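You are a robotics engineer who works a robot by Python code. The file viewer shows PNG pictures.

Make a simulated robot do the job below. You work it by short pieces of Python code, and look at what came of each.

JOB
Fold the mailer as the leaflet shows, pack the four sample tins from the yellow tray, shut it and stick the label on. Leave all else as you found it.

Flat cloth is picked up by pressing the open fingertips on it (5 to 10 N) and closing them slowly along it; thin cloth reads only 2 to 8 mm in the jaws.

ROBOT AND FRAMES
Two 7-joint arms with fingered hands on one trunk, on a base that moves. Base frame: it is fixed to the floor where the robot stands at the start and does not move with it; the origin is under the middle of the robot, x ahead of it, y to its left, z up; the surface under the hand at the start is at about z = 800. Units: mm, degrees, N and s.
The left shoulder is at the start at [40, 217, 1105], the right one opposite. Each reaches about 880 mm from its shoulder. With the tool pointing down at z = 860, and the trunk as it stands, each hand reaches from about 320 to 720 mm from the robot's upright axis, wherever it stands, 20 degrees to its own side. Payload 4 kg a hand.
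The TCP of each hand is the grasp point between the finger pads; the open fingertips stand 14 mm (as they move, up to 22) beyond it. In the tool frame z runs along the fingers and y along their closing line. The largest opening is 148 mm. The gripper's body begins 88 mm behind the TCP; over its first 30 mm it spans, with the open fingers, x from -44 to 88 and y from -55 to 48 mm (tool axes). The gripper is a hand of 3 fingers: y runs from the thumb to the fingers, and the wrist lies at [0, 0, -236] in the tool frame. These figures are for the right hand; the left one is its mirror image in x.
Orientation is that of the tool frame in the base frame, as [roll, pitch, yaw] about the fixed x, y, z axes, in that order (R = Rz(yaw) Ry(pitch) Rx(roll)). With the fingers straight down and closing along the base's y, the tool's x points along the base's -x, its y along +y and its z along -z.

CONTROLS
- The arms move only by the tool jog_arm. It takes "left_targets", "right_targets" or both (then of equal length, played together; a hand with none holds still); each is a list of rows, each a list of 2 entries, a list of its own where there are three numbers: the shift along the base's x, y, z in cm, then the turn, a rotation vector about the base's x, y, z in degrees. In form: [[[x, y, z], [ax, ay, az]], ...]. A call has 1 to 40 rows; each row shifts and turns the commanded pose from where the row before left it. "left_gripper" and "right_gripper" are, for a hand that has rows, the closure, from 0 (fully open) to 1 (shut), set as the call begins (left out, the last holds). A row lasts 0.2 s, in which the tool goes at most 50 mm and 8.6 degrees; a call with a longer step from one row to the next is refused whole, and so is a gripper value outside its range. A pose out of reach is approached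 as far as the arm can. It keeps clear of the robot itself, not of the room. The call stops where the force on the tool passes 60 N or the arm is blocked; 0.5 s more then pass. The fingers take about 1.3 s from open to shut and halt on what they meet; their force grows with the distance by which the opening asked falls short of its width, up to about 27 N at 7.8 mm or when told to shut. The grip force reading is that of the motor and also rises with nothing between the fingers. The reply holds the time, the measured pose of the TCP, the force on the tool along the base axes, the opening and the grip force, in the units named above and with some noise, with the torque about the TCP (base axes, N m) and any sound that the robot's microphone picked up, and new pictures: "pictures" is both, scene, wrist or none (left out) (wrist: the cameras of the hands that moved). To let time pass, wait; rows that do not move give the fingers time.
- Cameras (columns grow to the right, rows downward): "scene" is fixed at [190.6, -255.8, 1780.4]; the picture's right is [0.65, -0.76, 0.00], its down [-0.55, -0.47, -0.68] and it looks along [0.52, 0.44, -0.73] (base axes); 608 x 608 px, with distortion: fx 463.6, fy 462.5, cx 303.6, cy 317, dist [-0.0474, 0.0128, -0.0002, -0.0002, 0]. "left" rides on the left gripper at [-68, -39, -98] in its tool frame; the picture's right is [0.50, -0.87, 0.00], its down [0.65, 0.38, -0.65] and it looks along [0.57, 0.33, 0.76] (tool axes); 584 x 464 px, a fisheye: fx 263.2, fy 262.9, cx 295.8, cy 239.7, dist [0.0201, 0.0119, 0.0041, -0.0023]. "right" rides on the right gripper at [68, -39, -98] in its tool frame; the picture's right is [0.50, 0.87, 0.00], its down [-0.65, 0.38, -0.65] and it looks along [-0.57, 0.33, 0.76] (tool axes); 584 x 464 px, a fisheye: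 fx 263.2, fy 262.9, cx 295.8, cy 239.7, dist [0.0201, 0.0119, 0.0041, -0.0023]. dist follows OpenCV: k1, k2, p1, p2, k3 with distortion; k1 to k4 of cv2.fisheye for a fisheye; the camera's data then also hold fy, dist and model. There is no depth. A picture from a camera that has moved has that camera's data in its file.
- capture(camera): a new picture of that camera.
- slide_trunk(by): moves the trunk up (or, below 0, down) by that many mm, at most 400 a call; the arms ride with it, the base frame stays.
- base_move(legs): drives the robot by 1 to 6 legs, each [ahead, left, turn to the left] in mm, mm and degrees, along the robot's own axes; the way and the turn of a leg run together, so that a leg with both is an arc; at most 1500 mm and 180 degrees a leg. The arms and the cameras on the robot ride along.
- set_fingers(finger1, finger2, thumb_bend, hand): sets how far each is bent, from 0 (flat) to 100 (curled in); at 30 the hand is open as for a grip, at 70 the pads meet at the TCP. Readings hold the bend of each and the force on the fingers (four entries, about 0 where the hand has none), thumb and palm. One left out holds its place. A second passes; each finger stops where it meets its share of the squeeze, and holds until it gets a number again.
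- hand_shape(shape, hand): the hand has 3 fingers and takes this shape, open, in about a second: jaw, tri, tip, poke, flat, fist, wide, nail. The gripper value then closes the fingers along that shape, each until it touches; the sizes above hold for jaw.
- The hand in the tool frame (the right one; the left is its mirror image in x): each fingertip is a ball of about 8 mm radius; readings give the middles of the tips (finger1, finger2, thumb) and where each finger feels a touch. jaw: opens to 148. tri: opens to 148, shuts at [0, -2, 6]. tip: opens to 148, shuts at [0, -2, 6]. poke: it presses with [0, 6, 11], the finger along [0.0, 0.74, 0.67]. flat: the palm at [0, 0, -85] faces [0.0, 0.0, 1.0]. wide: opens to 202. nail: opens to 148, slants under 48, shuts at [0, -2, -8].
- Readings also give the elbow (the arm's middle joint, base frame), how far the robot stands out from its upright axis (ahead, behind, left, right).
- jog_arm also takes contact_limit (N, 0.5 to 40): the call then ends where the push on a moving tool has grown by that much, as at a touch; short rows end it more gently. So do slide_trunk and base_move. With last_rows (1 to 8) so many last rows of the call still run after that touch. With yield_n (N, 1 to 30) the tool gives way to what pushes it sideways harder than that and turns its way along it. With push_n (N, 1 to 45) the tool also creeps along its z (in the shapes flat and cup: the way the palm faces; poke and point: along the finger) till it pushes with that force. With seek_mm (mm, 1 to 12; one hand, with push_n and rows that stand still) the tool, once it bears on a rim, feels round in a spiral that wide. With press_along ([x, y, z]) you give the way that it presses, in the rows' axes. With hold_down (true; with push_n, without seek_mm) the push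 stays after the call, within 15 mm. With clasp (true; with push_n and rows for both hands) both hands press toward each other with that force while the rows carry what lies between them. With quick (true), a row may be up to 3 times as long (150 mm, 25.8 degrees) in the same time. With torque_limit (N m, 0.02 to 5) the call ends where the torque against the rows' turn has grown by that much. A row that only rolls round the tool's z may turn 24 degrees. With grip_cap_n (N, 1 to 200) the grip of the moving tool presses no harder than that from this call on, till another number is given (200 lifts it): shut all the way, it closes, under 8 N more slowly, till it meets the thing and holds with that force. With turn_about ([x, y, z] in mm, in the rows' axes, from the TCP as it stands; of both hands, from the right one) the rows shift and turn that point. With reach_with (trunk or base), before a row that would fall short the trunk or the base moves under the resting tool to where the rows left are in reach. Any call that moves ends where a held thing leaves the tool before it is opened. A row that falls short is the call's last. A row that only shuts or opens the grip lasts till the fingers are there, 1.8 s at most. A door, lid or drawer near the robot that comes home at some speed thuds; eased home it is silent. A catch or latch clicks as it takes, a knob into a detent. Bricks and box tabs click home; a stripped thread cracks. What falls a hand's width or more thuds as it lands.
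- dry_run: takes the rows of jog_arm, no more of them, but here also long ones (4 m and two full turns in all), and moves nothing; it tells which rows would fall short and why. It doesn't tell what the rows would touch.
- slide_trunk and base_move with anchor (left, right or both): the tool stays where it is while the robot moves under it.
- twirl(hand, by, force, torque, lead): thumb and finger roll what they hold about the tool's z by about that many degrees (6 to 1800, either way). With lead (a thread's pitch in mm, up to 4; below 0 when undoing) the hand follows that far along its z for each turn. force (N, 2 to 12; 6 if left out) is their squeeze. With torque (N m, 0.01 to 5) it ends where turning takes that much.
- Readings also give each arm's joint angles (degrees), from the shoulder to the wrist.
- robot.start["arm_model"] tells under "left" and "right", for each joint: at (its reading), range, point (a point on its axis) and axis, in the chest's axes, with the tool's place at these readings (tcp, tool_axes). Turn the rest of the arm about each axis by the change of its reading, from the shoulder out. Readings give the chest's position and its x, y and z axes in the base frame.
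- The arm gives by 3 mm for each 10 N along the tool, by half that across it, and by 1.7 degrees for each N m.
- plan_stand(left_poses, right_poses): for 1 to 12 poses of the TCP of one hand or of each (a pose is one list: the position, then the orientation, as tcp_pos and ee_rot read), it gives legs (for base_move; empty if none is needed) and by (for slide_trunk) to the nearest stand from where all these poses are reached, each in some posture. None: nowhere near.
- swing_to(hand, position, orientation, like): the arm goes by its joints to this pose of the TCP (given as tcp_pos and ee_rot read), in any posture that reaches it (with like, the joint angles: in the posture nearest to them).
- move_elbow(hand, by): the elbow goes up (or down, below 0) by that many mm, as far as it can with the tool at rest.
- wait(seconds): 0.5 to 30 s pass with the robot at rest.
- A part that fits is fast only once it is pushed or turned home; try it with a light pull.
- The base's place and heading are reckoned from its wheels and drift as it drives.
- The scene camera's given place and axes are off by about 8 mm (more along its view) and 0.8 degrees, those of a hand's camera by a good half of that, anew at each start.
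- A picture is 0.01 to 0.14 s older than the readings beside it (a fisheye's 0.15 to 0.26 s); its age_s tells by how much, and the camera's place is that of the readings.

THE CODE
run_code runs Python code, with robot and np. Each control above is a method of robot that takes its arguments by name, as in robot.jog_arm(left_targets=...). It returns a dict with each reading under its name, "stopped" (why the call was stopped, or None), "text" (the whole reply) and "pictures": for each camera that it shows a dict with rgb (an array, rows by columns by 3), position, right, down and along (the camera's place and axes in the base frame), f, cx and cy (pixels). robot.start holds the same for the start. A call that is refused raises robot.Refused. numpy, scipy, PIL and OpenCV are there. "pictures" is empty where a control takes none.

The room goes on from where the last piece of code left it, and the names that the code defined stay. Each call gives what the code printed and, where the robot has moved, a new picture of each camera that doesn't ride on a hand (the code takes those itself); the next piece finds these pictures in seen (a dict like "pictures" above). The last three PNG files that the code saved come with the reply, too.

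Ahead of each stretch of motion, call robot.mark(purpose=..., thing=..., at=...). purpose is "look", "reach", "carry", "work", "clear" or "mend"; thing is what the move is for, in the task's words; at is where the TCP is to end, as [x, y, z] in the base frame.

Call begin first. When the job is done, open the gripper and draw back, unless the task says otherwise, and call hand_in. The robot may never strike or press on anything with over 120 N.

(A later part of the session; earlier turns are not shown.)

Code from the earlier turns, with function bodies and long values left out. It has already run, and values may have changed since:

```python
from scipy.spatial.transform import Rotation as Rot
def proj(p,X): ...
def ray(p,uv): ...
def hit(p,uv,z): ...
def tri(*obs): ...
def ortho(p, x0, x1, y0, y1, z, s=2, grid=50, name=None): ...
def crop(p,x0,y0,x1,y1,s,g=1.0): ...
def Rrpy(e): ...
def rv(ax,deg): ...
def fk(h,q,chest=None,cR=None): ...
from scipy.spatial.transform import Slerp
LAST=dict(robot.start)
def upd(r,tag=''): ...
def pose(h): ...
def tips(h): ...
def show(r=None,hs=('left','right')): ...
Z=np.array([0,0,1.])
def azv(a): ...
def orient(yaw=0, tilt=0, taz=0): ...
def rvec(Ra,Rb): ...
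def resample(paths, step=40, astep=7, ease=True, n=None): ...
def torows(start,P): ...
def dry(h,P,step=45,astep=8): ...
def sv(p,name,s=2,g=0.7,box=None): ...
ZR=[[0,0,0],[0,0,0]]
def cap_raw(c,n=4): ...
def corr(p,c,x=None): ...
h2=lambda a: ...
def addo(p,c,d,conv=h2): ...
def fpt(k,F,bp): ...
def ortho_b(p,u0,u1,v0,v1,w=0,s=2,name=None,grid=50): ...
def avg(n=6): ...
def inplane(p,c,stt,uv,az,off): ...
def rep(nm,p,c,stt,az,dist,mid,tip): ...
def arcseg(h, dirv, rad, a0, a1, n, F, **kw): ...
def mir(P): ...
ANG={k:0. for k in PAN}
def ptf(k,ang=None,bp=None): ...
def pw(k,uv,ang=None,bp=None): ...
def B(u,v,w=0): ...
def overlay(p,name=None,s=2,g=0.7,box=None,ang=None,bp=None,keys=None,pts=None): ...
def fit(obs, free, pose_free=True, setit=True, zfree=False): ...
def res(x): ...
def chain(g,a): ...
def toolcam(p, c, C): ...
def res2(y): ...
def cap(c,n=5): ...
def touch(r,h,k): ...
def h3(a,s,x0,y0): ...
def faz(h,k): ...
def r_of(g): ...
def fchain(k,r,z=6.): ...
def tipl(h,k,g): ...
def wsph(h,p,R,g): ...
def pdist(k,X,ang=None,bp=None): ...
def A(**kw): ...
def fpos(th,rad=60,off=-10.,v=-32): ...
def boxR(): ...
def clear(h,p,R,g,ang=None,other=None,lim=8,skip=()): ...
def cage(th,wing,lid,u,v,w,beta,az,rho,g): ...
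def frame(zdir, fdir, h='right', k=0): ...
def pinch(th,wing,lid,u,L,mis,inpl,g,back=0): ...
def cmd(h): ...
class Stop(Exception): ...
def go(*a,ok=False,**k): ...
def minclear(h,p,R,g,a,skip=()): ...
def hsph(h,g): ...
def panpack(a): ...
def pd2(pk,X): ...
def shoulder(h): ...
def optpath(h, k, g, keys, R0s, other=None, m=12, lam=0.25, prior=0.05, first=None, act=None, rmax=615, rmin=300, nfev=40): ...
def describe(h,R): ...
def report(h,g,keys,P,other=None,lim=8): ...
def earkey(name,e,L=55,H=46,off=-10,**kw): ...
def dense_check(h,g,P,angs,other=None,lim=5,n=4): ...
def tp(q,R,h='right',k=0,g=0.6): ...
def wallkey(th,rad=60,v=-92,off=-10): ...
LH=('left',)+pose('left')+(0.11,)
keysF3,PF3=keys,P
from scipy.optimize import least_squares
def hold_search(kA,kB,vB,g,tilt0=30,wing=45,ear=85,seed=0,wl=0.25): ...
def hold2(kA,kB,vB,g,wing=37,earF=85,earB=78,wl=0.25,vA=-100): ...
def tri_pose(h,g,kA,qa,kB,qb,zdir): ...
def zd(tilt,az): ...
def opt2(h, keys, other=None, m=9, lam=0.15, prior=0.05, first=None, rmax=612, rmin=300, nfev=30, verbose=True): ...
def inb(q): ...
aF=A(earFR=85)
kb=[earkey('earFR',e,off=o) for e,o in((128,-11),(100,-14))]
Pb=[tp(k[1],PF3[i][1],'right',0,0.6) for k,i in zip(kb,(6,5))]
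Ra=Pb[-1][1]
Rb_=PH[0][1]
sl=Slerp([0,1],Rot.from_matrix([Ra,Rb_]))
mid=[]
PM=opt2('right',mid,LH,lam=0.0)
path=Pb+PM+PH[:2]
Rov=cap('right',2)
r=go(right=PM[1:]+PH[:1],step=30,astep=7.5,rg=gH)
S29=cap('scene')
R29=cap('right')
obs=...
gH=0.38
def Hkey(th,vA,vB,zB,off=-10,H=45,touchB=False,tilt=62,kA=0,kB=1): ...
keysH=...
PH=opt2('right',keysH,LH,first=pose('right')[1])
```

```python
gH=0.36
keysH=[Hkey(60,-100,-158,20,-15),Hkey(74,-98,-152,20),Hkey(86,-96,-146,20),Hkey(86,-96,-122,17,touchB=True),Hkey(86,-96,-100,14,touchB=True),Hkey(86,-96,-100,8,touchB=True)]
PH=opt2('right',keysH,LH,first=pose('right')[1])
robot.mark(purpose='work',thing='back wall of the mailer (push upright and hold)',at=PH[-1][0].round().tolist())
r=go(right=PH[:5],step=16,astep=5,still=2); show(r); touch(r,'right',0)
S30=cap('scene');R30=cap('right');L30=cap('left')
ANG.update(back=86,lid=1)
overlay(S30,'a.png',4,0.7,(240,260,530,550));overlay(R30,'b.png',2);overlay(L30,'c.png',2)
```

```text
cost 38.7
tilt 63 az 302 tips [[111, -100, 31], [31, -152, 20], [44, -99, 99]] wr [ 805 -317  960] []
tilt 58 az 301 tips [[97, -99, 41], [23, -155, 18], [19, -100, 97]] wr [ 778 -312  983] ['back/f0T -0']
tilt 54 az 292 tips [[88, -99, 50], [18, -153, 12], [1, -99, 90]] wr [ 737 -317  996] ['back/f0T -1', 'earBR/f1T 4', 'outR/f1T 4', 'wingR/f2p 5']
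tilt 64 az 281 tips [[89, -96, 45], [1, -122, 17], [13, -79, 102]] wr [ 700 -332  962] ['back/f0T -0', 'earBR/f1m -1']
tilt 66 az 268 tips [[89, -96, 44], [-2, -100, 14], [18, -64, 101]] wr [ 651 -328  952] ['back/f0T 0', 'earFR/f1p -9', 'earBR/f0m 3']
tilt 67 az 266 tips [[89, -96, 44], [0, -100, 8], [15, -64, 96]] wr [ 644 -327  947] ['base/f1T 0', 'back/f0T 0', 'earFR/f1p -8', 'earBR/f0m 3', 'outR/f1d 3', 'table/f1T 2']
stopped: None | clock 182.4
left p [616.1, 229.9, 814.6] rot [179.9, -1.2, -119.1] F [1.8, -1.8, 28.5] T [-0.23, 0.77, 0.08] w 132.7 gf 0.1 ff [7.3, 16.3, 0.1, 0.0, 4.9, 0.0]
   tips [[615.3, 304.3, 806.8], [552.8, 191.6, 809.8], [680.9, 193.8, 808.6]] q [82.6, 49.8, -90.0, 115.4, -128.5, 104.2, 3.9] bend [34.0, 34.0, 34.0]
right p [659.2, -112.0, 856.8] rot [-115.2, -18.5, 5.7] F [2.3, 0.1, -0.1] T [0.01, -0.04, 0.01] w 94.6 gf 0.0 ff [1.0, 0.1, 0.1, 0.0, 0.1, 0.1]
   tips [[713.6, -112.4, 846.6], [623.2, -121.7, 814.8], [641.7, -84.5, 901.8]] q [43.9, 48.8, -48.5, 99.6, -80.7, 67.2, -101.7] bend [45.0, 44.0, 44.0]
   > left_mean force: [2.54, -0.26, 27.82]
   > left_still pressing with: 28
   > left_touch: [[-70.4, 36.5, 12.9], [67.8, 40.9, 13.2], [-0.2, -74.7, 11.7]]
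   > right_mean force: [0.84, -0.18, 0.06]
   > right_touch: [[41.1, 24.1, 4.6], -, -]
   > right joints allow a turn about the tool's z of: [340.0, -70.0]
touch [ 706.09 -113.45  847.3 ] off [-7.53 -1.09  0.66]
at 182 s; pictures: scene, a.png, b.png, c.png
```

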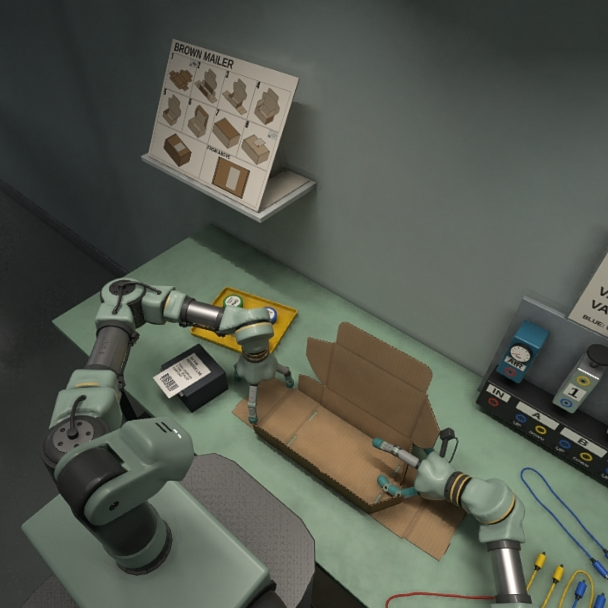

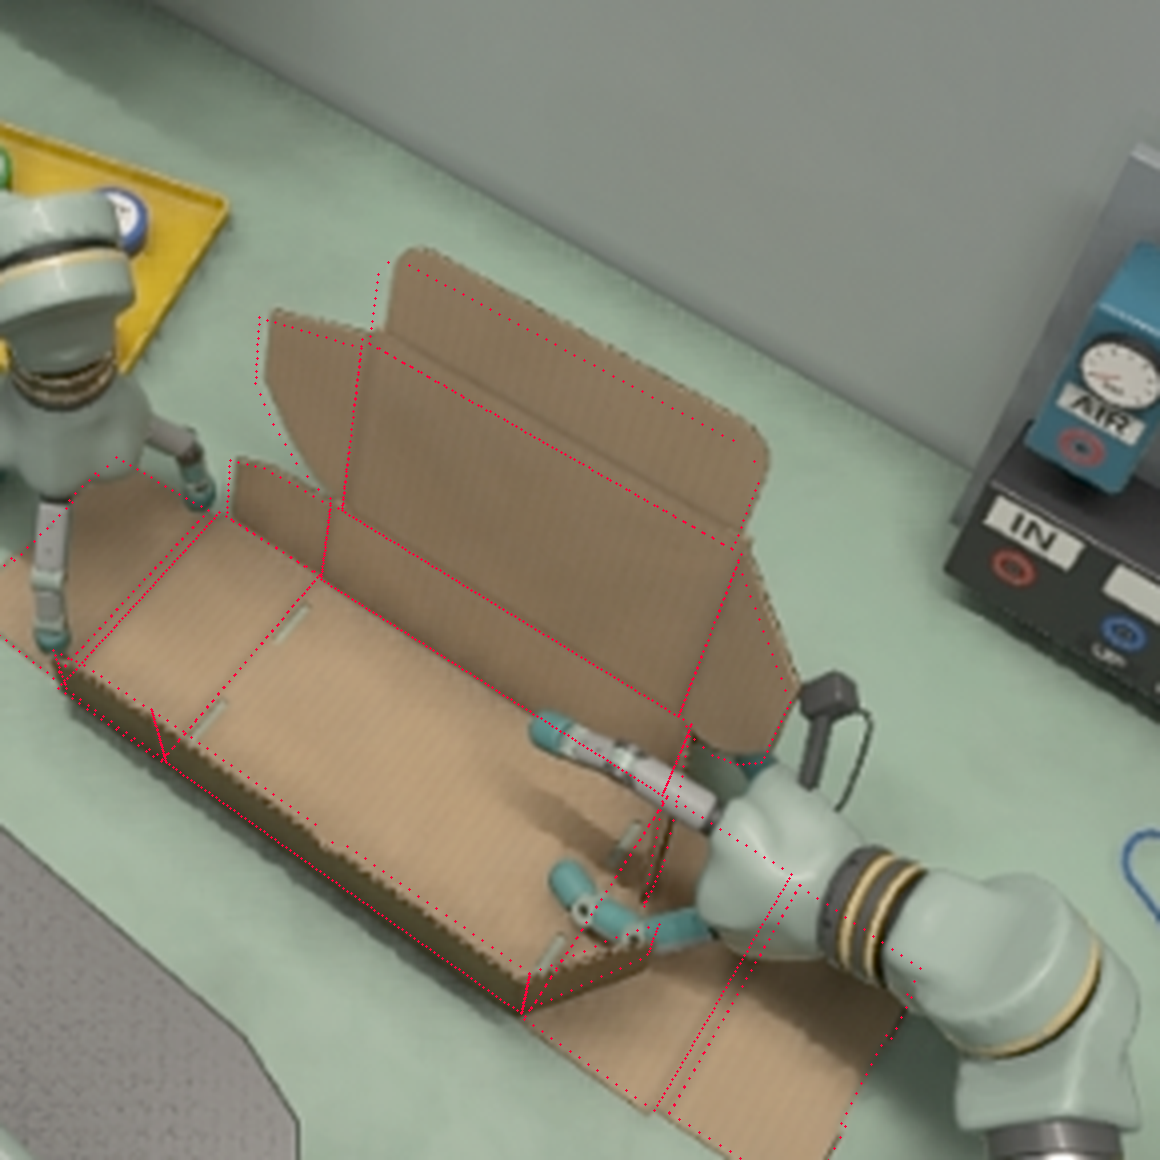

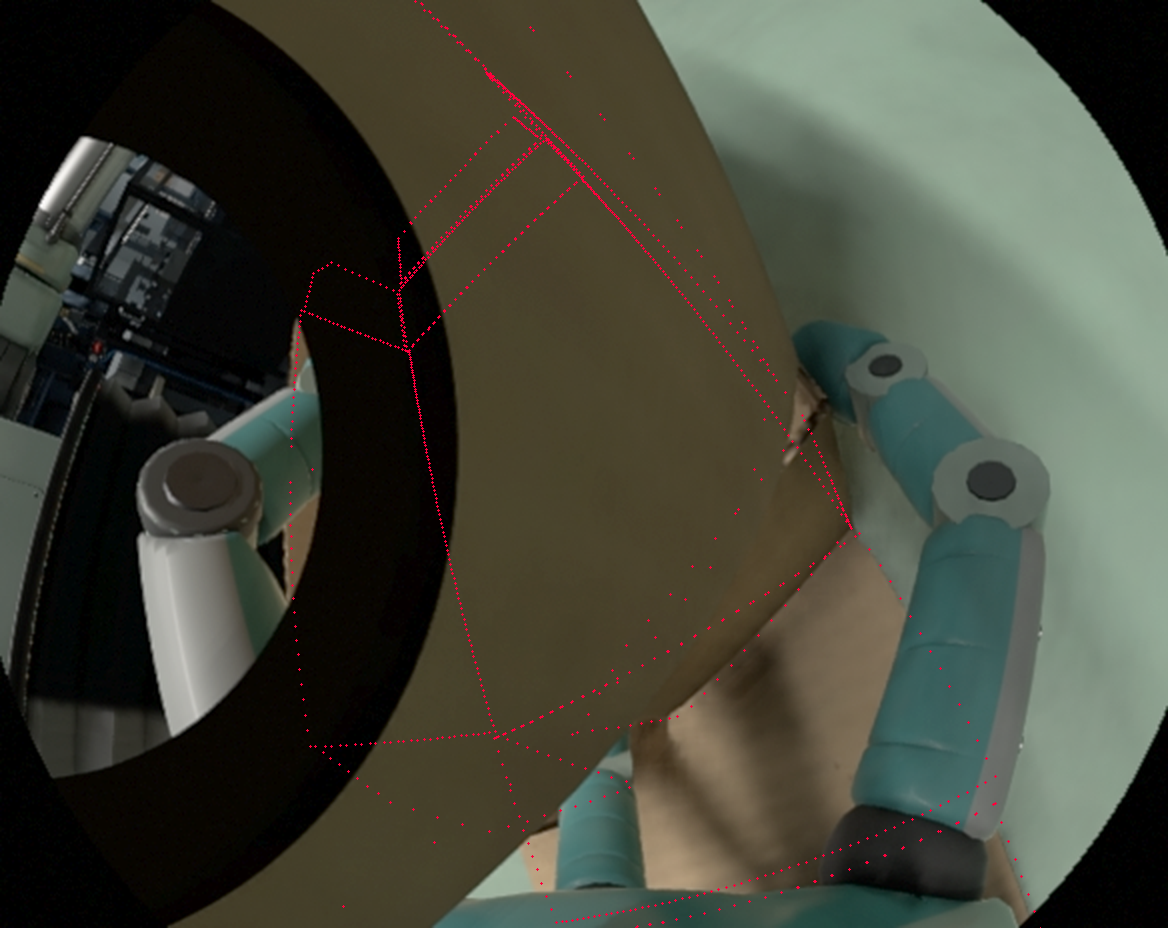

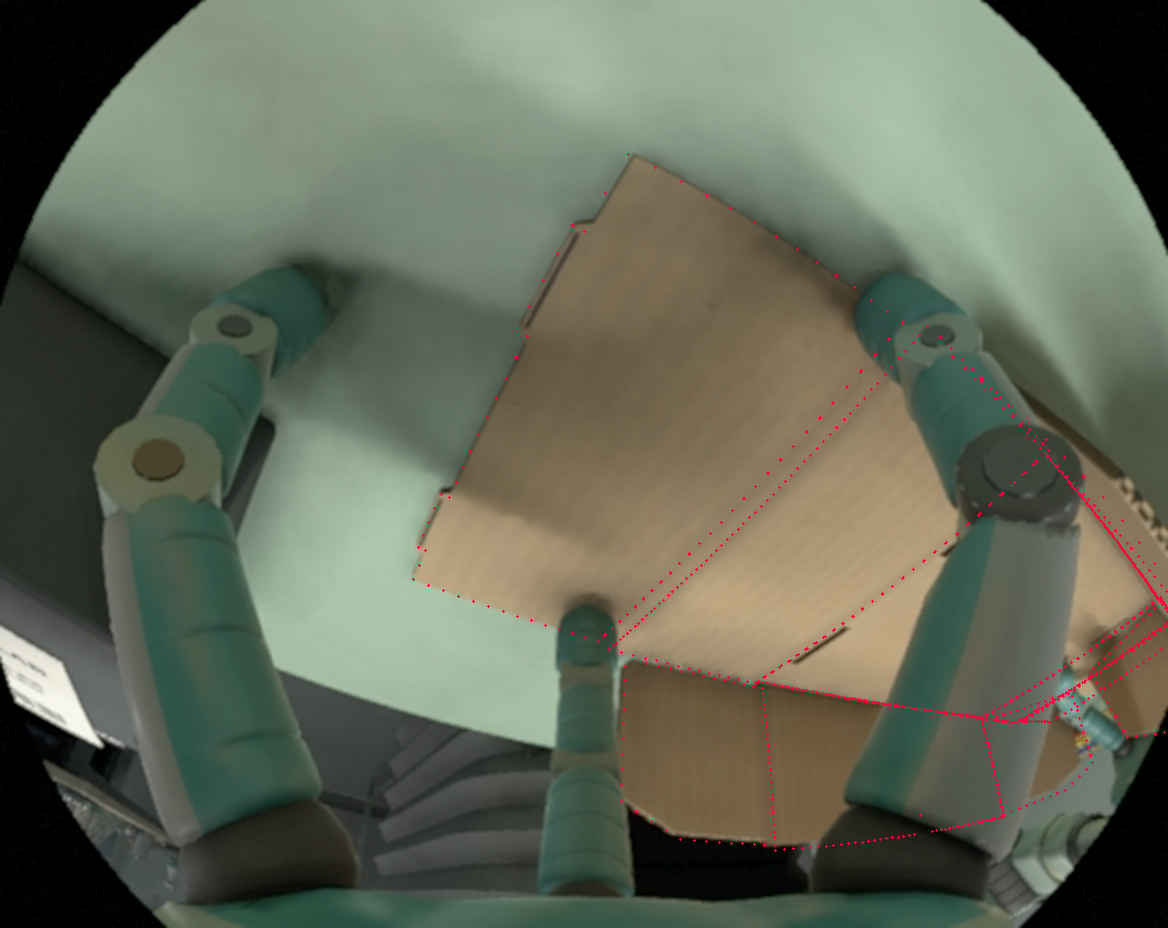

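```python
obs=[(S30,'wingL',(272,175),h3((272,310),4,240,260)),(S30,'wingL',(216,175),h3((265,378),4,240,260)),(S30,'earBL',(133.5,190),h3((238,459),4,240,260)),(S30,'lid',(300,109.5),h3((384,331),4,240,260)),
(S30,'wingR',(272,-175),h3((800,688),4,240,260)),(S30,'front',(-141,0),h3((318,845),4,240,260)),(L30,'earFL',(-146,165),h2((668,833))),(L30,'earFL',(-133.5,190),h2((624,800)))]
fit(obs,['back','lid','front','wingR'],pose_free=False)
print(inb(tips('right')[0]),inb(tips('right')[1]))
def Hk2(uA,vA,vB,zB,zA=44):
    a=A(back=86,lid=0,earBR=90); qa=B(uA,vA,zA); s=r_of(gH)*3**.5
    qb=B(uA-np.sqrt(s*s-(vA-vB)**2-(zA-zB)**2),vB,zB)
    return dict(a=a,g=gH,t=[(0,qa,[2,1,0.6]),(1,qb,[0.05,0.7,2])],touch={'back':'all','base':[1],'outR':[1],'table':[1],'earBR':'all'},init=tri_pose('right',gH,0,qa,1,qb,zd(66,275)),m=7)
for vA in(-88,-82): P=opt2('right',[Hk2(86.5,vA,-99,8)],LH)
```

```text
BP [621.13 -21.     2.9  802.  ] {'back': np.float64(80.7), 'lid': np.float64(5.0), 'front': np.float64(78.5), 'wingR': np.float64(37.0)} res [0.6 0.7 0.9 2.8 0.3 1.9 3.  5.1]
[ 87.75 -95.92  44.65] [  -3.   -100.68   12.77]
cost 16.9
tilt 73 az 277 tips [[87, -86, 47], [1, -104, 8], [8, -76, 100]] wr [ 687 -337  924] ['base/f1T 0', 'back/f0T -2', 'earFR/f1p 5', 'earBR/f1d -5', 'outR/f1d 1', 'table/f1T 2']
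cost 6.1
tilt 72 az 279 tips [[87, -81, 45], [1, -102, 8], [8, -72, 99]] wr [ 693 -331  927] ['base/f1T 0', 'back/f0T -2', 'earBR/f1d -6', 'outR/f1d 1', 'table/f1T 2']
at 182 s; pictures: none, as the robot has not moved
```

```python
ANG.update(back=83,lid=2,front=82)
P=opt2('right',[Hk2(86,-82,-98,11,47)],LH)
robot.mark(purpose='work',thing='floor of the mailer (hold it down)',at=P[0][0].round().tolist())
r=go(right=P,step=12,astep=5)
r=upd(robot.jog_arm(right_targets=[ZR]*5,push_n=20,press_along=[0,0,-1],hold_down=True)); show(r); touch(r,'right',0); touch(r,'right',1)
print([inb(t).round(1) for t in tips('right')],LAST['right_fingertips'])
S31=cap('scene');L31=cap('left')
ANG.update(back=86,lid=1)
overlay(S31,'a.png',4,0.7,(240,260,530,550));overlay(L31,'c.png',2)
```

```text
cost 6.4
tilt 76 az 280 tips [[86, -81, 48], [0, -101, 11], [8, -77, 104]] wr [ 698 -337  914] ['base/f1d 3', 'back/f0T -2', 'earFR/f1p 5', 'earBR/f1d -6', 'outR/f1m 3', 'table/f1m 5']
stopped: None | clock 185.6
left p [615.7, 230.0, 814.5] rot [179.9, -1.1, -119.2] F [1.2, 0.6, 27.9] T [-0.48, 0.77, 0.02] w 132.1 gf 0.2 ff [4.9, 16.7, 0.1, 0.0, 6.1, 0.0]
   tips [[615.0, 303.4, 807.5], [551.2, 192.1, 809.6], [680.5, 193.8, 808.5]] q [82.6, 49.7, -90.1, 115.3, -128.5, 104.2, 3.8] bend [34.0, 34.0, 34.0]
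right p [659.7, -112.7, 852.0] rot [-105.2, -21.8, 16.4] F [0.7, -4.9, 18.7] T [-0.79, 0.61, 0.08] w 91.3 gf 0.1 ff [1.0, 18.8, 0.0, 0.0, 0.1, 0.0]
   tips [[712.2, -99.5, 843.3], [626.9, -122.7, 814.5], [635.8, -98.4, 900.1]] q [46.6, 41.7, -50.3, 80.9, -72.7, 88.1, -132.4] bend [45.0, 47.0, 45.0]
   > left_mean force: [2.46, -0.07, 27.57]
   > left_still pressing with: 28
   > left_touch: [[-71.1, 36.9, 13.3], [68.3, 42.5, 12.6], [0.6, -74.1, 11.9]]
   > right_mean force: [-0.1, -4.12, 12.09]
   > right_still pressing with: 20
   > right_touch: [[40.9, 25.2, 7.0], [-56.9, 33.9, -11.0], -]
   > right joints allow a turn about the tool's z of: [350.0, -40.0]
touch [705.41 -99.09 842.91] off [-6.78  0.4  -0.44]
touch [ 625.15 -143.2   803.17] off [ -1.71 -20.52 -11.31]
[array([ 87. , -83. ,  41.3]), array([   0.6, -101.8,   12.5]), array([ 10.7, -78.1,  98.1])] [[47.0, 27.7, 5.3], [-45.8, 21.4, 5.5], [0.3, -55.2, 6.2]]
at 186 s; pictures: scene, a.png, c.png
```

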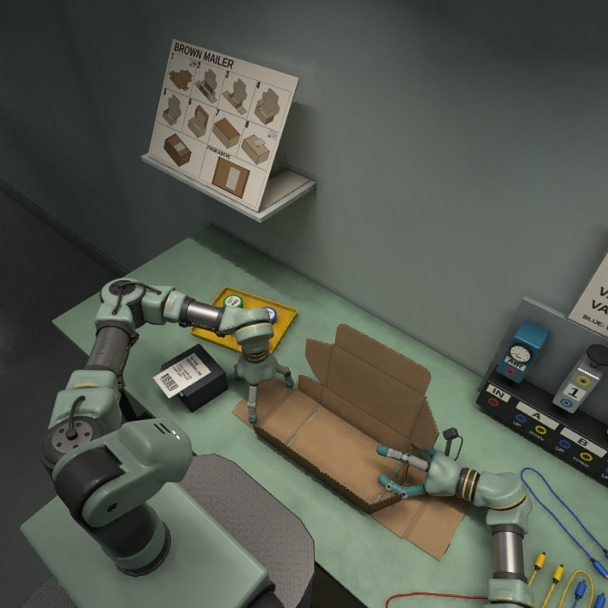

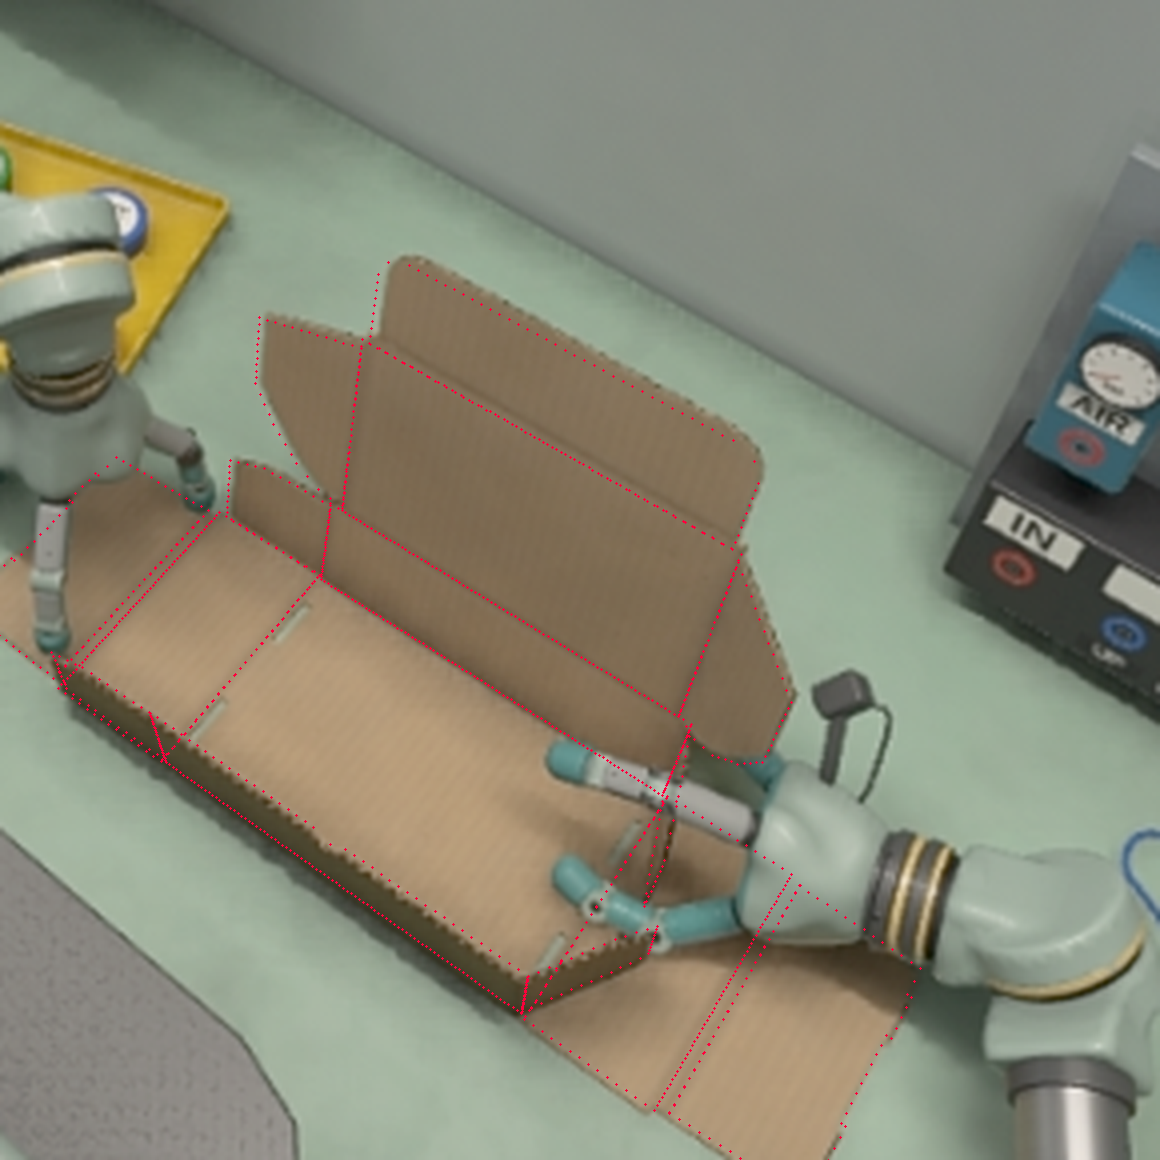

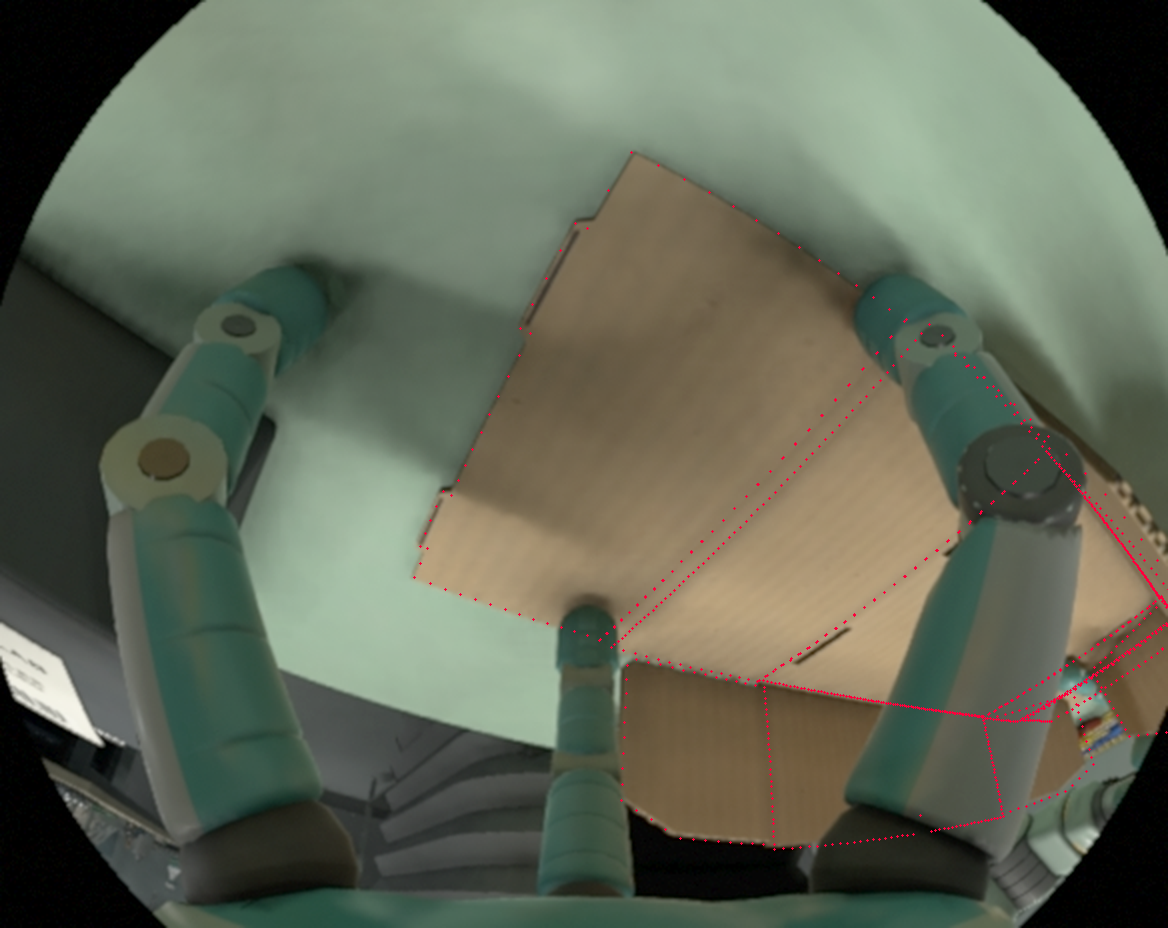

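```python
ANG.update(back=85,lid=1,front=81,earBR=68)
p0,R0=pose('right'); print(describe('right',R0))
tA,tB=tips('right')[:2]; e=(tA-tB)/np.linalg.norm(tA-tB)
for d in(8,12,15,18,22):
    Q=rv(e,-d); 
    if (Q@R0)[2,2]>R0[2,2]: Q=rv(e,d)
    R=Q@R0; p=tB+Q@(p0-tB)+[0,0,-3.5]
    print(d,describe('right',R),[inb(p+R@np.array(t)).round() for t in LAST['right_fingertips']],clear('right',p,R,[gH,gH+0.05,gH],ANG,LH,10))
print(cmd('right')[0]-p0)
```

```text
tilt 76 az 281
8 tilt 68 az 278 [array([ 87., -83.,  38.]), array([   1., -102.,    9.]), array([ 10., -68.,  91.])] ['base/f1T -3', 'back/f0T -1', 'earFR/f1p 4', 'earBR/f1m -1', 'outR/f1d -1', 'wingR/body 7', 'table/f1T -1']
12 tilt 65 az 276 [array([ 87., -83.,  38.]), array([   1., -102.,    9.]), array([  9., -63.,  89.])] ['base/f1T -3', 'back/f0T -1', 'earFR/f1p 3', 'earBR/f1m 0', 'outR/f1d -0', 'wingR/body 1', 'table/f1T -1']
15 tilt 62 az 275 [array([ 87., -83.,  38.]), array([   1., -102.,    9.]), array([  9., -59.,  87.])] ['base/f1T -2', 'back/f0T -1', 'earFR/f1p 2', 'earBR/f1m 1', 'outR/f1d 1', 'wingR/body -5', 'table/f1T -0']
18 tilt 59 az 274 [array([ 87., -83.,  38.]), array([   1., -102.,    9.]), array([  9., -55.,  85.])] ['base/f1T -2', 'back/f0T -1', 'earFR/f1p 2', 'earBR/f1m 2', 'outR/f1d 1', 'wingR/body -10', 'table/f1T -0']
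22 tilt 55 az 272 [array([ 87., -83.,  38.]), array([   1., -102.,    9.]), array([  9., -51.,  82.])] ['base/f1T -2', 'back/f0T -1', 'lid/cam 6', 'earFR/f1p 1', 'earBR/f1m 4', 'outR/f1d 3', 'wingR/body -14', 'table/f1T -0']
[-0.28  2.19 -7.63]
at 186 s; pictures: scene
```

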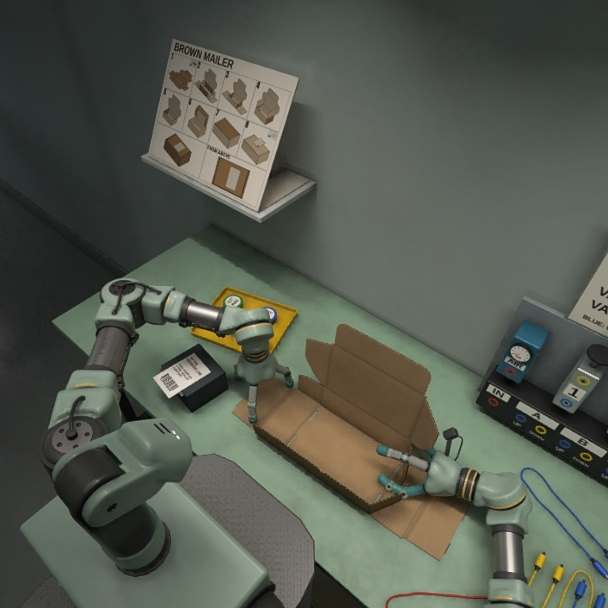

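```python
gs=[gH,gH+0.05,gH]
best=[]
for tilt in(62,65,68,72,76):
  for az in(270,274,278,282):
    for vB in(-102,-94,-86):
      for zA in(30,38,46):
        s=np.linalg.norm(tA-tB); z=zd(tilt,az); zb=boxR().T@z
        # A at u=86.5: find B's u and A's v
        so=least_squares(lambda x:[np.linalg.norm([86.5-x[0],x[1]-vB,zA-8.5])-s,np.dot([86.5-x[0],x[1]-vB,zA-8.5],zb)],[0,-90])
        uB,vA=so.x; e=B(86.5,vA,zA)-B(uB,vB,8.5); e/=np.linalg.norm(e)
        el=tipl('right',0,gs[0])-tipl('right',1,gs[1]); el/=np.linalg.norm(el)
        R=np.array([e,np.cross(z,e),z]).T@np.array([el,np.cross(Z,el),Z]); p=B(86.5,vA,zA)-R@tipl('right',0,gs[0])
        S,N=wsph('right',p,R,gs); N=np.array(N); low=S[:,2]-S[:,3]-802
        kn=low[N=='f1m'].min()-1-low[N=='f1T'].min()
        d={k:(pdist(k,S[:,:3],ANG)-S[:,3]).min() for k in('wingR','lid','earFR')}
        best.append((min(d['wingR']-2,d['earFR']+1,2*kn),tilt,az,vB,zA,round(uB),round(vA),round(kn,1),{k:round(v) for k,v in d.items()},p,R))
best.sort(key=lambda b:-b[0])
for b in best[:14]: print(b[:9])
print()
for b in [b for b in best if b[3]==-86][:5]+[b for b in best if b[3]==-94][:5]: print(b[:9])
S,N=wsph('right',p0,R0,gs); N=np.array(N); low=S[:,2]-S[:,3]-802; print([(n,round(l,1)) for n,l in zip(N,low) if n[:2]=='f1'])
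```

```text
(np.float64(1.4932533134051482), 68, 278, -102, 38, 1, -82, np.float64(0.7), {'wingR': 5, 'lid': 19, 'earFR': 2})
(np.float64(0.6793807491812913), 68, 278, -102, 46, 4, -79, np.float64(0.3), {'wingR': 4, 'lid': 12, 'earFR': 7})
(np.float64(0.6793807491651478), 68, 274, -102, 46, 3, -85, np.float64(0.3), {'wingR': 5, 'lid': 11, 'earFR': 1})
(np.float64(-0.10723351576791629), 68, 274, -94, 38, -1, -80, np.float64(0.7), {'wingR': 3, 'lid': 17, 'earFR': -1})
(np.float64(-0.10759346625951949), 68, 282, -102, 30, -1, -79, np.float64(1.2), {'wingR': 2, 'lid': 27, 'earFR': 3})
(np.float64(-0.6460915810632741), 72, 282, -94, 30, -1, -73, np.float64(-0.3), {'wingR': 3, 'lid': 28, 'earFR': 3})
(np.float64(-0.6460915810805545), 72, 274, -86, 30, -4, -77, np.float64(-0.3), {'wingR': 6, 'lid': 27, 'earFR': 0})
(np.float64(-0.6460915810812367), 72, 278, -94, 30, -3, -79, np.float64(-0.3), {'wingR': 7, 'lid': 28, 'earFR': -1})
(np.float64(-0.6460915810823735), 72, 282, -102, 30, -1, -81, np.float64(-0.3), {'wingR': 10, 'lid': 30, 'earFR': 2})
(np.float64(-1.0723639614923108), 72, 278, -86, 30, -3, -71, np.float64(-0.3), {'wingR': 1, 'lid': 26, 'earFR': 4})
(np.float64(-1.2709623076904872), 68, 278, -102, 30, -2, -85, np.float64(1.2), {'wingR': 6, 'lid': 27, 'earFR': -2})
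(np.float64(-1.3933467502428112), 68, 270, -86, 30, -4, -82, np.float64(1.2), {'wingR': 4, 'lid': 25, 'earFR': -2})
(np.float64(-1.4692459131180158), 68, 270, -86, 38, -1, -79, np.float64(0.7), {'wingR': 1, 'lid': 16, 'earFR': 0})
(np.float64(-1.539704092502916), 72, 282, -94, 38, 1, -71, np.float64(-0.8), {'wingR': 2, 'lid': 21, 'earFR': 7})

(np.float64(-0.6460915810805545), 72, 274, -86, 30, -4, -77, np.float64(-0.3), {'wingR': 6, 'lid': 27, 'earFR': 0})
(np.float64(-1.0723639614923108), 72, 278, -86, 30, -3, -71, np.float64(-0.3), {'wingR': 1, 'lid': 26, 'earFR': 4})
(np.float64(-1.3933467502428112), 68, 270, -86, 30, -4, -82, np.float64(1.2), {'wingR': 4, 'lid': 25, 'earFR': -2})
(np.float64(-1.4692459131180158), 68, 270, -86, 38, -1, -79, np.float64(0.7), {'wingR': 1, 'lid': 16, 'earFR': 0})
(np.float64(-1.5397040926402497), 72, 270, -86, 38, -2, -81, np.float64(-0.8), {'wingR': 9, 'lid': 19, 'earFR': -1})
(np.float64(-0.10723351576791629), 68, 274, -94, 38, -1, -80, np.float64(0.7), {'wingR': 3, 'lid': 17, 'earFR': -1})
(np.float64(-0.6460915810632741), 72, 282, -94, 30, -1, -73, np.float64(-0.3), {'wingR': 3, 'lid': 28, 'earFR': 3})
(np.float64(-0.6460915810812367), 72, 278, -94, 30, -3, -79, np.float64(-0.3), {'wingR': 7, 'lid': 28, 'earFR': -1})
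(np.float64(-1.539704092502916), 72, 282, -94, 38, 1, -71, np.float64(-0.8), {'wingR': 2, 'lid': 21, 'earFR': 7})
(np.float64(-1.5397040926229693), 72, 278, -94, 38, 0, -77, np.float64(-0.8), {'wingR': 6, 'lid': 20, 'earFR': 2})
[(np.str_('f1p'), np.float64(31.7)), (np.str_('f1p'), np.float64(26.5)), (np.str_('f1p'), np.float64(21.3)), (np.str_('f1p'), np.float64(16.1)), (np.str_('f1p'), np.float64(10.9)), (np.str_('f1p'), np.float64(5.7)), (np.str_('f1p'), np.float64(0.5)), (np.str_('f1m'), np.float64(0.2)), (np.str_('f1m'), np.float64(-0.1)), (np.str_('f1m'), np.float64(-0.4)), (np.str_('f1m'), np.float64(-0.7)), (np.str_('f1d'), np.float64(-0.3)), (np.str_('f1d'), np.float64(0.1)), (np.str_('f1d'), np.float64(0.4)), (np.str_('f1T'), np.float64(0.8))]
at 186 s; pictures: none, as the robot has not moved
```

```python
p0,R0=pose('right'); tA,tB=tips('right')[:2]; e=(tA-tB)/np.linalg.norm(tA-tB)
sg=-1 if (rv(e,-11)@R0)[2,2]<R0[2,2] else 1
w=e*sg*11.5/4
rows=[[[-0.02,0.08,-0.06],w.round(3).tolist()]]*4+[ZR]*3
r=upd(robot.jog_arm(right_targets=rows,turn_about=(tB-p0).round(1).tolist(),push_n=22,press_along=[0,0,-1],hold_down=True)); show(r); touch(r,'right',0); touch(r,'right',1)
print([inb(t).round(1) for t in tips('right')],describe('right',pose('right')[1]))
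S31=cap('scene');L31=cap('left');R31=cap('right')
overlay(S31,'a.png',4,0.7,(240,260,530,550));overlay(R31,'b.png',1.5)
```

```text
stopped: None | clock 187.6
left p [615.6, 230.1, 814.6] rot [179.9, -1.2, -119.2] F [2.4, -0.1, 26.8] T [-0.51, 0.79, 0.06] w 131.5 gf 0.1 ff [4.1, 17.4, 0.0, 0.0, 6.1, 0.0]
   tips [[614.2, 302.6, 807.1], [551.1, 192.2, 809.8], [680.3, 193.9, 808.6]] q [82.6, 49.7, -90.1, 115.1, -128.4, 104.2, 3.7] bend [35.0, 34.0, 34.0]
right p [657.7, -104.4, 851.8] rot [-116.6, -21.2, 17.0] F [-1.0, -3.3, 22.8] T [-0.56, 0.87, 0.09] w 92.8 gf 0.0 ff [1.2, 23.9, 0.0, 0.0, 0.0, 0.1]
   tips [[711.8, -95.2, 843.6], [626.9, -121.5, 811.8], [633.0, -80.3, 895.3]] q [49.1, 44.6, -52.4, 91.4, -80.7, 79.0, -116.6] bend [44.0, 46.0, 45.0]
   > left_mean force: [2.56, -0.36, 27.26]
   > left_still pressing with: 28
   > left_touch: [[-70.1, 36.4, 12.7], [67.4, 42.0, 12.6], [-0.3, -75.0, 12.1]]
   > right_mean force: [-0.67, -3.7, 22.58]
   > right_still pressing with: 22
   > right_touch: [[41.8, 24.7, 5.8], [-49.9, 32.7, 8.2], -]
   > right joints allow a turn about the tool's z of: [340.0, -50.0]
touch [705.22 -96.01 843.9 ] off [-6.6  -0.85  0.33]
touch [ 626.73 -121.51  803.07] off [-0.17  0.04 -8.74]
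[array([ 86.8, -78.7,  41.6]), array([   0.7, -100.7,    9.8]), array([  8.9, -59.8,  93.3])] tilt 65 az 277
at 188 s; pictures: scene, a.png, b.png
```

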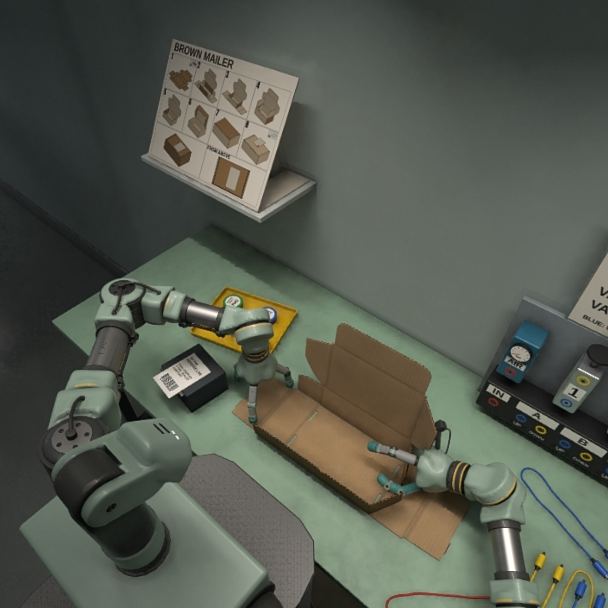

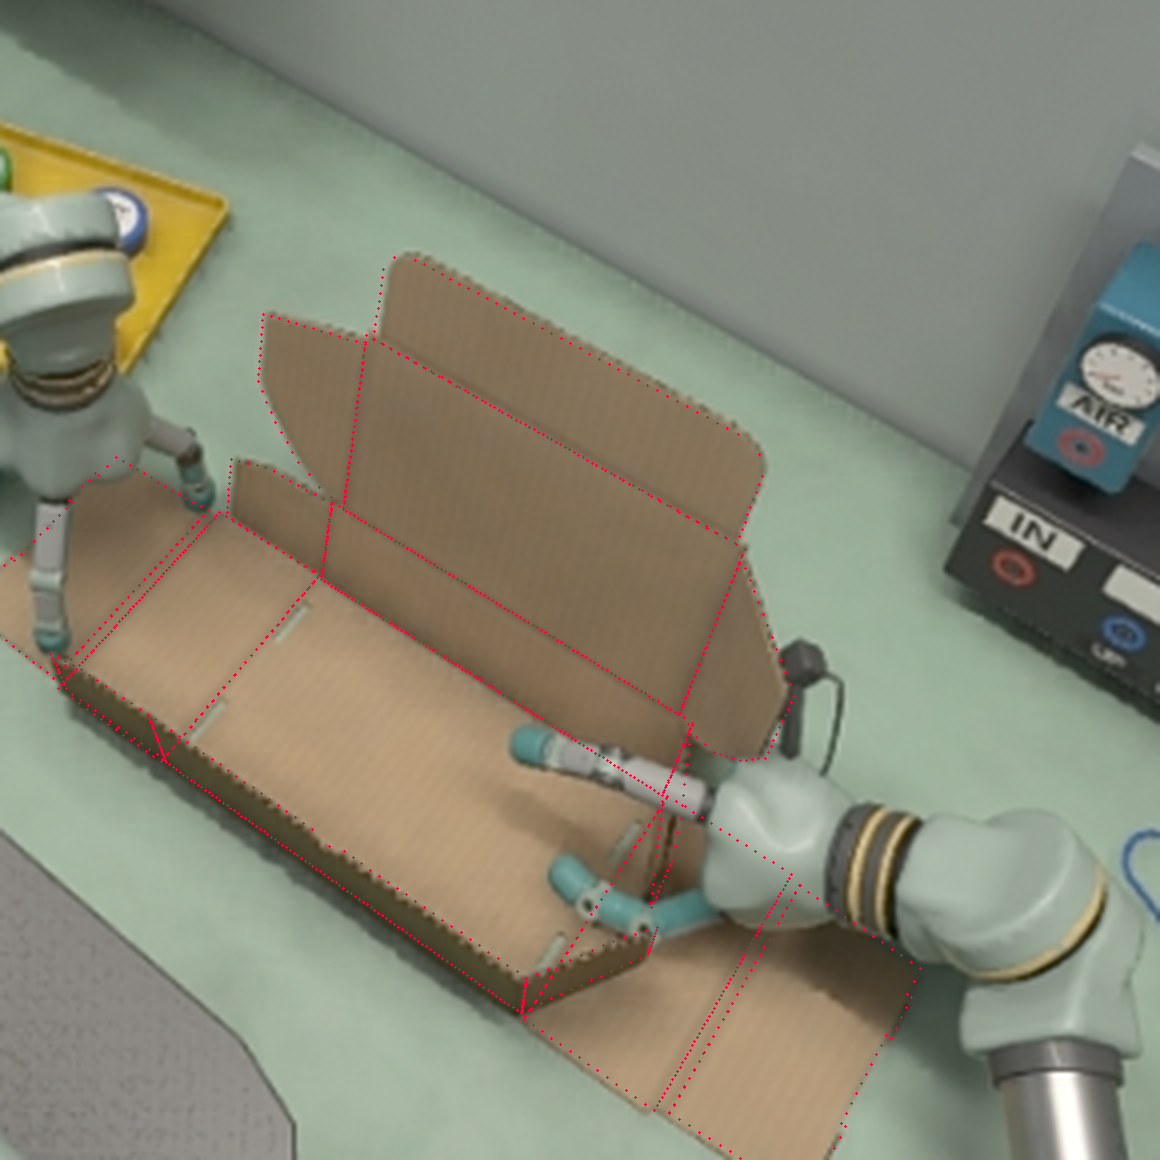

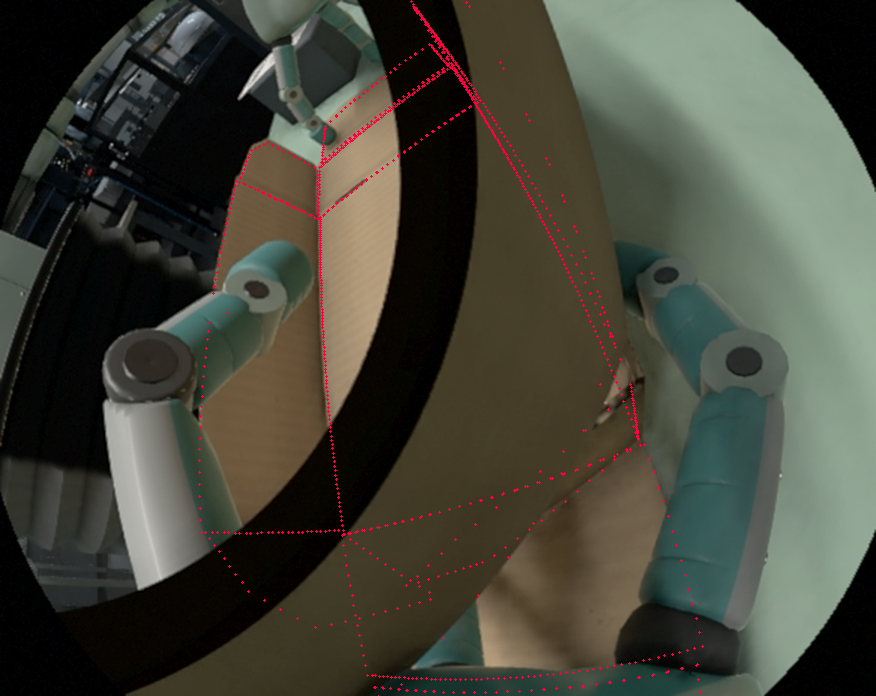

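```python
ANG.update(back=85,lid=1,front=81,wingR=44,earFR=58,earBR=72)
RH=('right',)+pose('right')+(gH,)
def ekeys(name,es,g,tilt,az,L=57,H=46,k=1,base=None,roll=0):
    ks=[]
    for e in es:
        off=-10
        if isinstance(e,tuple): e,off=e
        a=dict(base or ANG); a[name]=e; su=-1 if name[3]=='F' else 1; s_=1 if name[4]=='L' else -1
        q=pw(name,(su*(75.5+H),s_*(117.5+L),off),a); R=frame(zd(tilt,az),-Z,'left' if s_>0 else 'right',k)@rv(Z,roll)
        Rp,_=ptf(name,a); W=np.diag([0.35,0.35,2.0])@Rp.T
        ks.append(dict(a=a,g=g,t=[(k,q,W)],touch={name:[0,1,2]},init=tp(q,R,'left' if s_>0 else 'right',k,g)))
    return ks
es=[(0,-18),0,25,50,75,100,125,145,162]
for g in(0.84,):
    kF=ekeys('earFL',es,g,62,105); PFL=opt2('left',kF,RH,lam=0.25)
    kB=ekeys('earBL',es,g,66,85,base=A(earFL=75)); PBL=opt2('left',kB,RH,lam=0.25)
```

```text
cost 0.9
tilt 62 az 100 tips [[-80, 164, 68], [-100, 174, 43], [-114, 158, 70]] wr [476 350 975] ['earFL/f0T -2']
tilt 62 az 100 tips [[-72, 164, 69], [-93, 174, 44], [-106, 158, 71]] wr [485 350 976] ['earFL/f1T 0']
tilt 62 az 100 tips [[-47, 162, 73], [-68, 173, 48], [-81, 157, 75]] wr [511 351 980] ['earFL/f1T 0']
tilt 62 az 99 tips [[-25, 151, 77], [-46, 162, 51], [-59, 146, 79]] wr [536 341 983] ['earFL/f2T -4']
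tilt 62 az 98 tips [[-10, 131, 79], [-31, 142, 54], [-44, 126, 82]] wr [555 322 986] ['earFL/f2T -3']
tilt 62 az 98 tips [[-5, 106, 79], [-26, 117, 54], [-39, 102, 82]] wr [564 297 988] ['earFL/f1T -0']
tilt 61 az 97 tips [[-10, 81, 78], [-31, 93, 54], [-44, 77, 81]] wr [564 272 989] ['earFL/f1T -0']
tilt 61 az 95 tips [[-22, 64, 76], [-42, 77, 52], [-56, 61, 79]] wr [558 255 988] ['earFL/f1T -0']
tilt 61 az 93 tips [[-35, 53, 74], [-56, 66, 50], [-69, 51, 78]] wr [552 244 988] ['earFL/f1T 0']
cost 130.5
tilt 70 az 87 tips [[112, 163, 73], [97, 175, 44], [78, 166, 71]] wr [718 378 949] ['earBL/f2T -4']
tilt 70 az 88 tips [[104, 163, 74], [89, 174, 45], [70, 166, 72]] wr [709 378 949] ['earBL/f1T 0']
tilt 70 az 88 tips [[79, 162, 76], [65, 173, 47], [45, 165, 74]] wr [683 376 950] ['earBL/f1T 0']
tilt 71 az 89 tips [[57, 151, 78], [42, 162, 49], [23, 154, 76]] wr [659 364 950] ['earBL/f1T -0']
tilt 71 az 90 tips [[41, 131, 80], [27, 142, 50], [7, 134, 77]] wr [640 345 949] ['earBL/f0T -3']
tilt 72 az 92 tips [[36, 107, 80], [22, 117, 51], [2, 109, 78]] wr [629 321 948] ['earBL/f0T -2']
tilt 72 az 94 tips [[42, 84, 80], [27, 93, 50], [8, 84, 77]] wr [626 296 947] ['earBL/f1T 0']
tilt 71 az 103 tips [[50, 62, 80], [33, 69, 51], [16, 56, 78]] wr [598 266 949] ['earBL/f1T 0']
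tilt 78 az 96 tips [[94, 88, 62], [62, 89, 48], [66, 82, 81]] wr [667 305 916] ['back/f0T 3', 'earBL/f1T -2']
at 188 s; pictures: none, as the robot has not moved
```

```python
def ekeys(name,es,g,tilts,azs,L=58,H=30,k=1,base=None,rolls=0):
    ks=[]; n=len(es); h='left' if name[4]=='L' else 'right'
    T=np.interp(range(n),np.linspace(0,n-1,len(tilts)),tilts); AZ=np.interp(range(n),np.linspace(0,n-1,len(azs)),azs)
    for e,tilt,az in zip(es,T,AZ):
        off=0
        if isinstance(e,tuple): e,off=e
        a=dict(base or ANG); a[name]=e; su=-1 if name[3]=='F' else 1; s_=1 if name[4]=='L' else -1
        R=frame(zd(tilt,az),-Z,h,k); Rp,tt=ptf(name,a)
        TL=np.array([R@tipl(h,j,g) for j in range(3)]); j=(TL@Rp[:,2]).argmax()
        Hj=H+(TL[j]-TL[k])[2]
        q=pw(name,(su*(75.5+Hj),s_*(117.5+L),off-10),a); W=np.diag([0.35,0.5,2.0])@Rp.T
        ks.append(dict(a=a,g=g,t=[(j,q,W)],touch={name:[0,1,2]},init=tp(q,R,h,j,g),prior=0.1))
    return ks
gN=0.84
es=[(0,-9),0,25,50,75,100,125,145,162]
kF=ekeys('earFL',es,gN,[62,62,60,55],[100,100,95,75]); PFL=opt2('left',kF,RH,lam=0.15)
kB=ekeys('earBL',es,gN,[68,68,66,60],[88,88,95,115],base=A(earFL=75)); PBL=opt2('left',kB,RH,lam=0.15)
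```

```text
cost 14.4
tilt 57 az 101 tips [[-104, 176, 56], [-121, 191, 30], [-138, 172, 54]] wr [453 352 980] ['earFL/f0d 1']
tilt 59 az 104 tips [[-96, 177, 63], [-114, 190, 36], [-130, 172, 61]] wr [450 355 979] ['earFL/f0d -2']
tilt 60 az 109 tips [[-70, 175, 63], [-88, 186, 36], [-103, 168, 60]] wr [459 350 975] ['earFL/f0d -1']
tilt 61 az 104 tips [[-47, 163, 62], [-65, 174, 35], [-81, 157, 61]] wr [498 346 972] ['earFL/f0d -0']
tilt 61 az 99 tips [[-31, 142, 64], [-49, 155, 37], [-66, 139, 63]] wr [533 330 976] ['earFL/f0T 0']
tilt 60 az 94 tips [[8, 118, 64], [-9, 132, 39], [-26, 117, 64]] wr [592 310 979] ['earFL/f2T -0']
tilt 59 az 88 tips [[3, 90, 63], [-14, 106, 37], [-32, 92, 63]] wr [609 282 981] ['earFL/f2T -0']
tilt 59 az 81 tips [[-9, 70, 60], [-24, 88, 35], [-43, 76, 61]] wr [622 260 980] ['earFL/f2T -0']
tilt 59 az 74 tips [[-24, 56, 56], [-38, 76, 31], [-57, 65, 58]] wr [634 242 975] ['earFL/f2T 0']
cost 19.6
tilt 67 az 83 tips [[133, 171, 54], [116, 185, 27], [99, 175, 56]] wr [754 383 942] ['earBL/f2d 5']
tilt 67 az 82 tips [[125, 171, 58], [108, 186, 32], [91, 176, 61]] wr [753 382 948] ['earBL/f2d -1']
tilt 66 az 85 tips [[99, 171, 57], [82, 185, 31], [65, 174, 59]] wr [713 380 949] ['earBL/f2d -0']
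tilt 64 az 88 tips [[77, 160, 59], [59, 174, 33], [43, 162, 61]] wr [679 365 958] ['earBL/f2T -0']
tilt 61 az 91 tips [[62, 142, 60], [43, 157, 35], [27, 142, 62]] wr [653 340 972] ['earBL/f2T -0']
tilt 55 az 94 tips [[26, 118, 69], [6, 134, 45], [-8, 116, 71]] wr [ 609  299 1003] ['earBL/f0T -0']
tilt 59 az 104 tips [[28, 93, 63], [13, 107, 36], [-6, 89, 59]] wr [578 276 981] ['earBL/f0T 0']
tilt 59 az 115 tips [[39, 76, 63], [24, 88, 35], [7, 67, 56]] wr [553 245 979] ['earBL/f0d -0']
tilt 55 az 120 tips [[53, 65, 64], [37, 78, 36], [21, 55, 56]] wr [554 219 992] ['earBL/f0d -1']
at 188 s; pictures: none, as the robot has not moved
```

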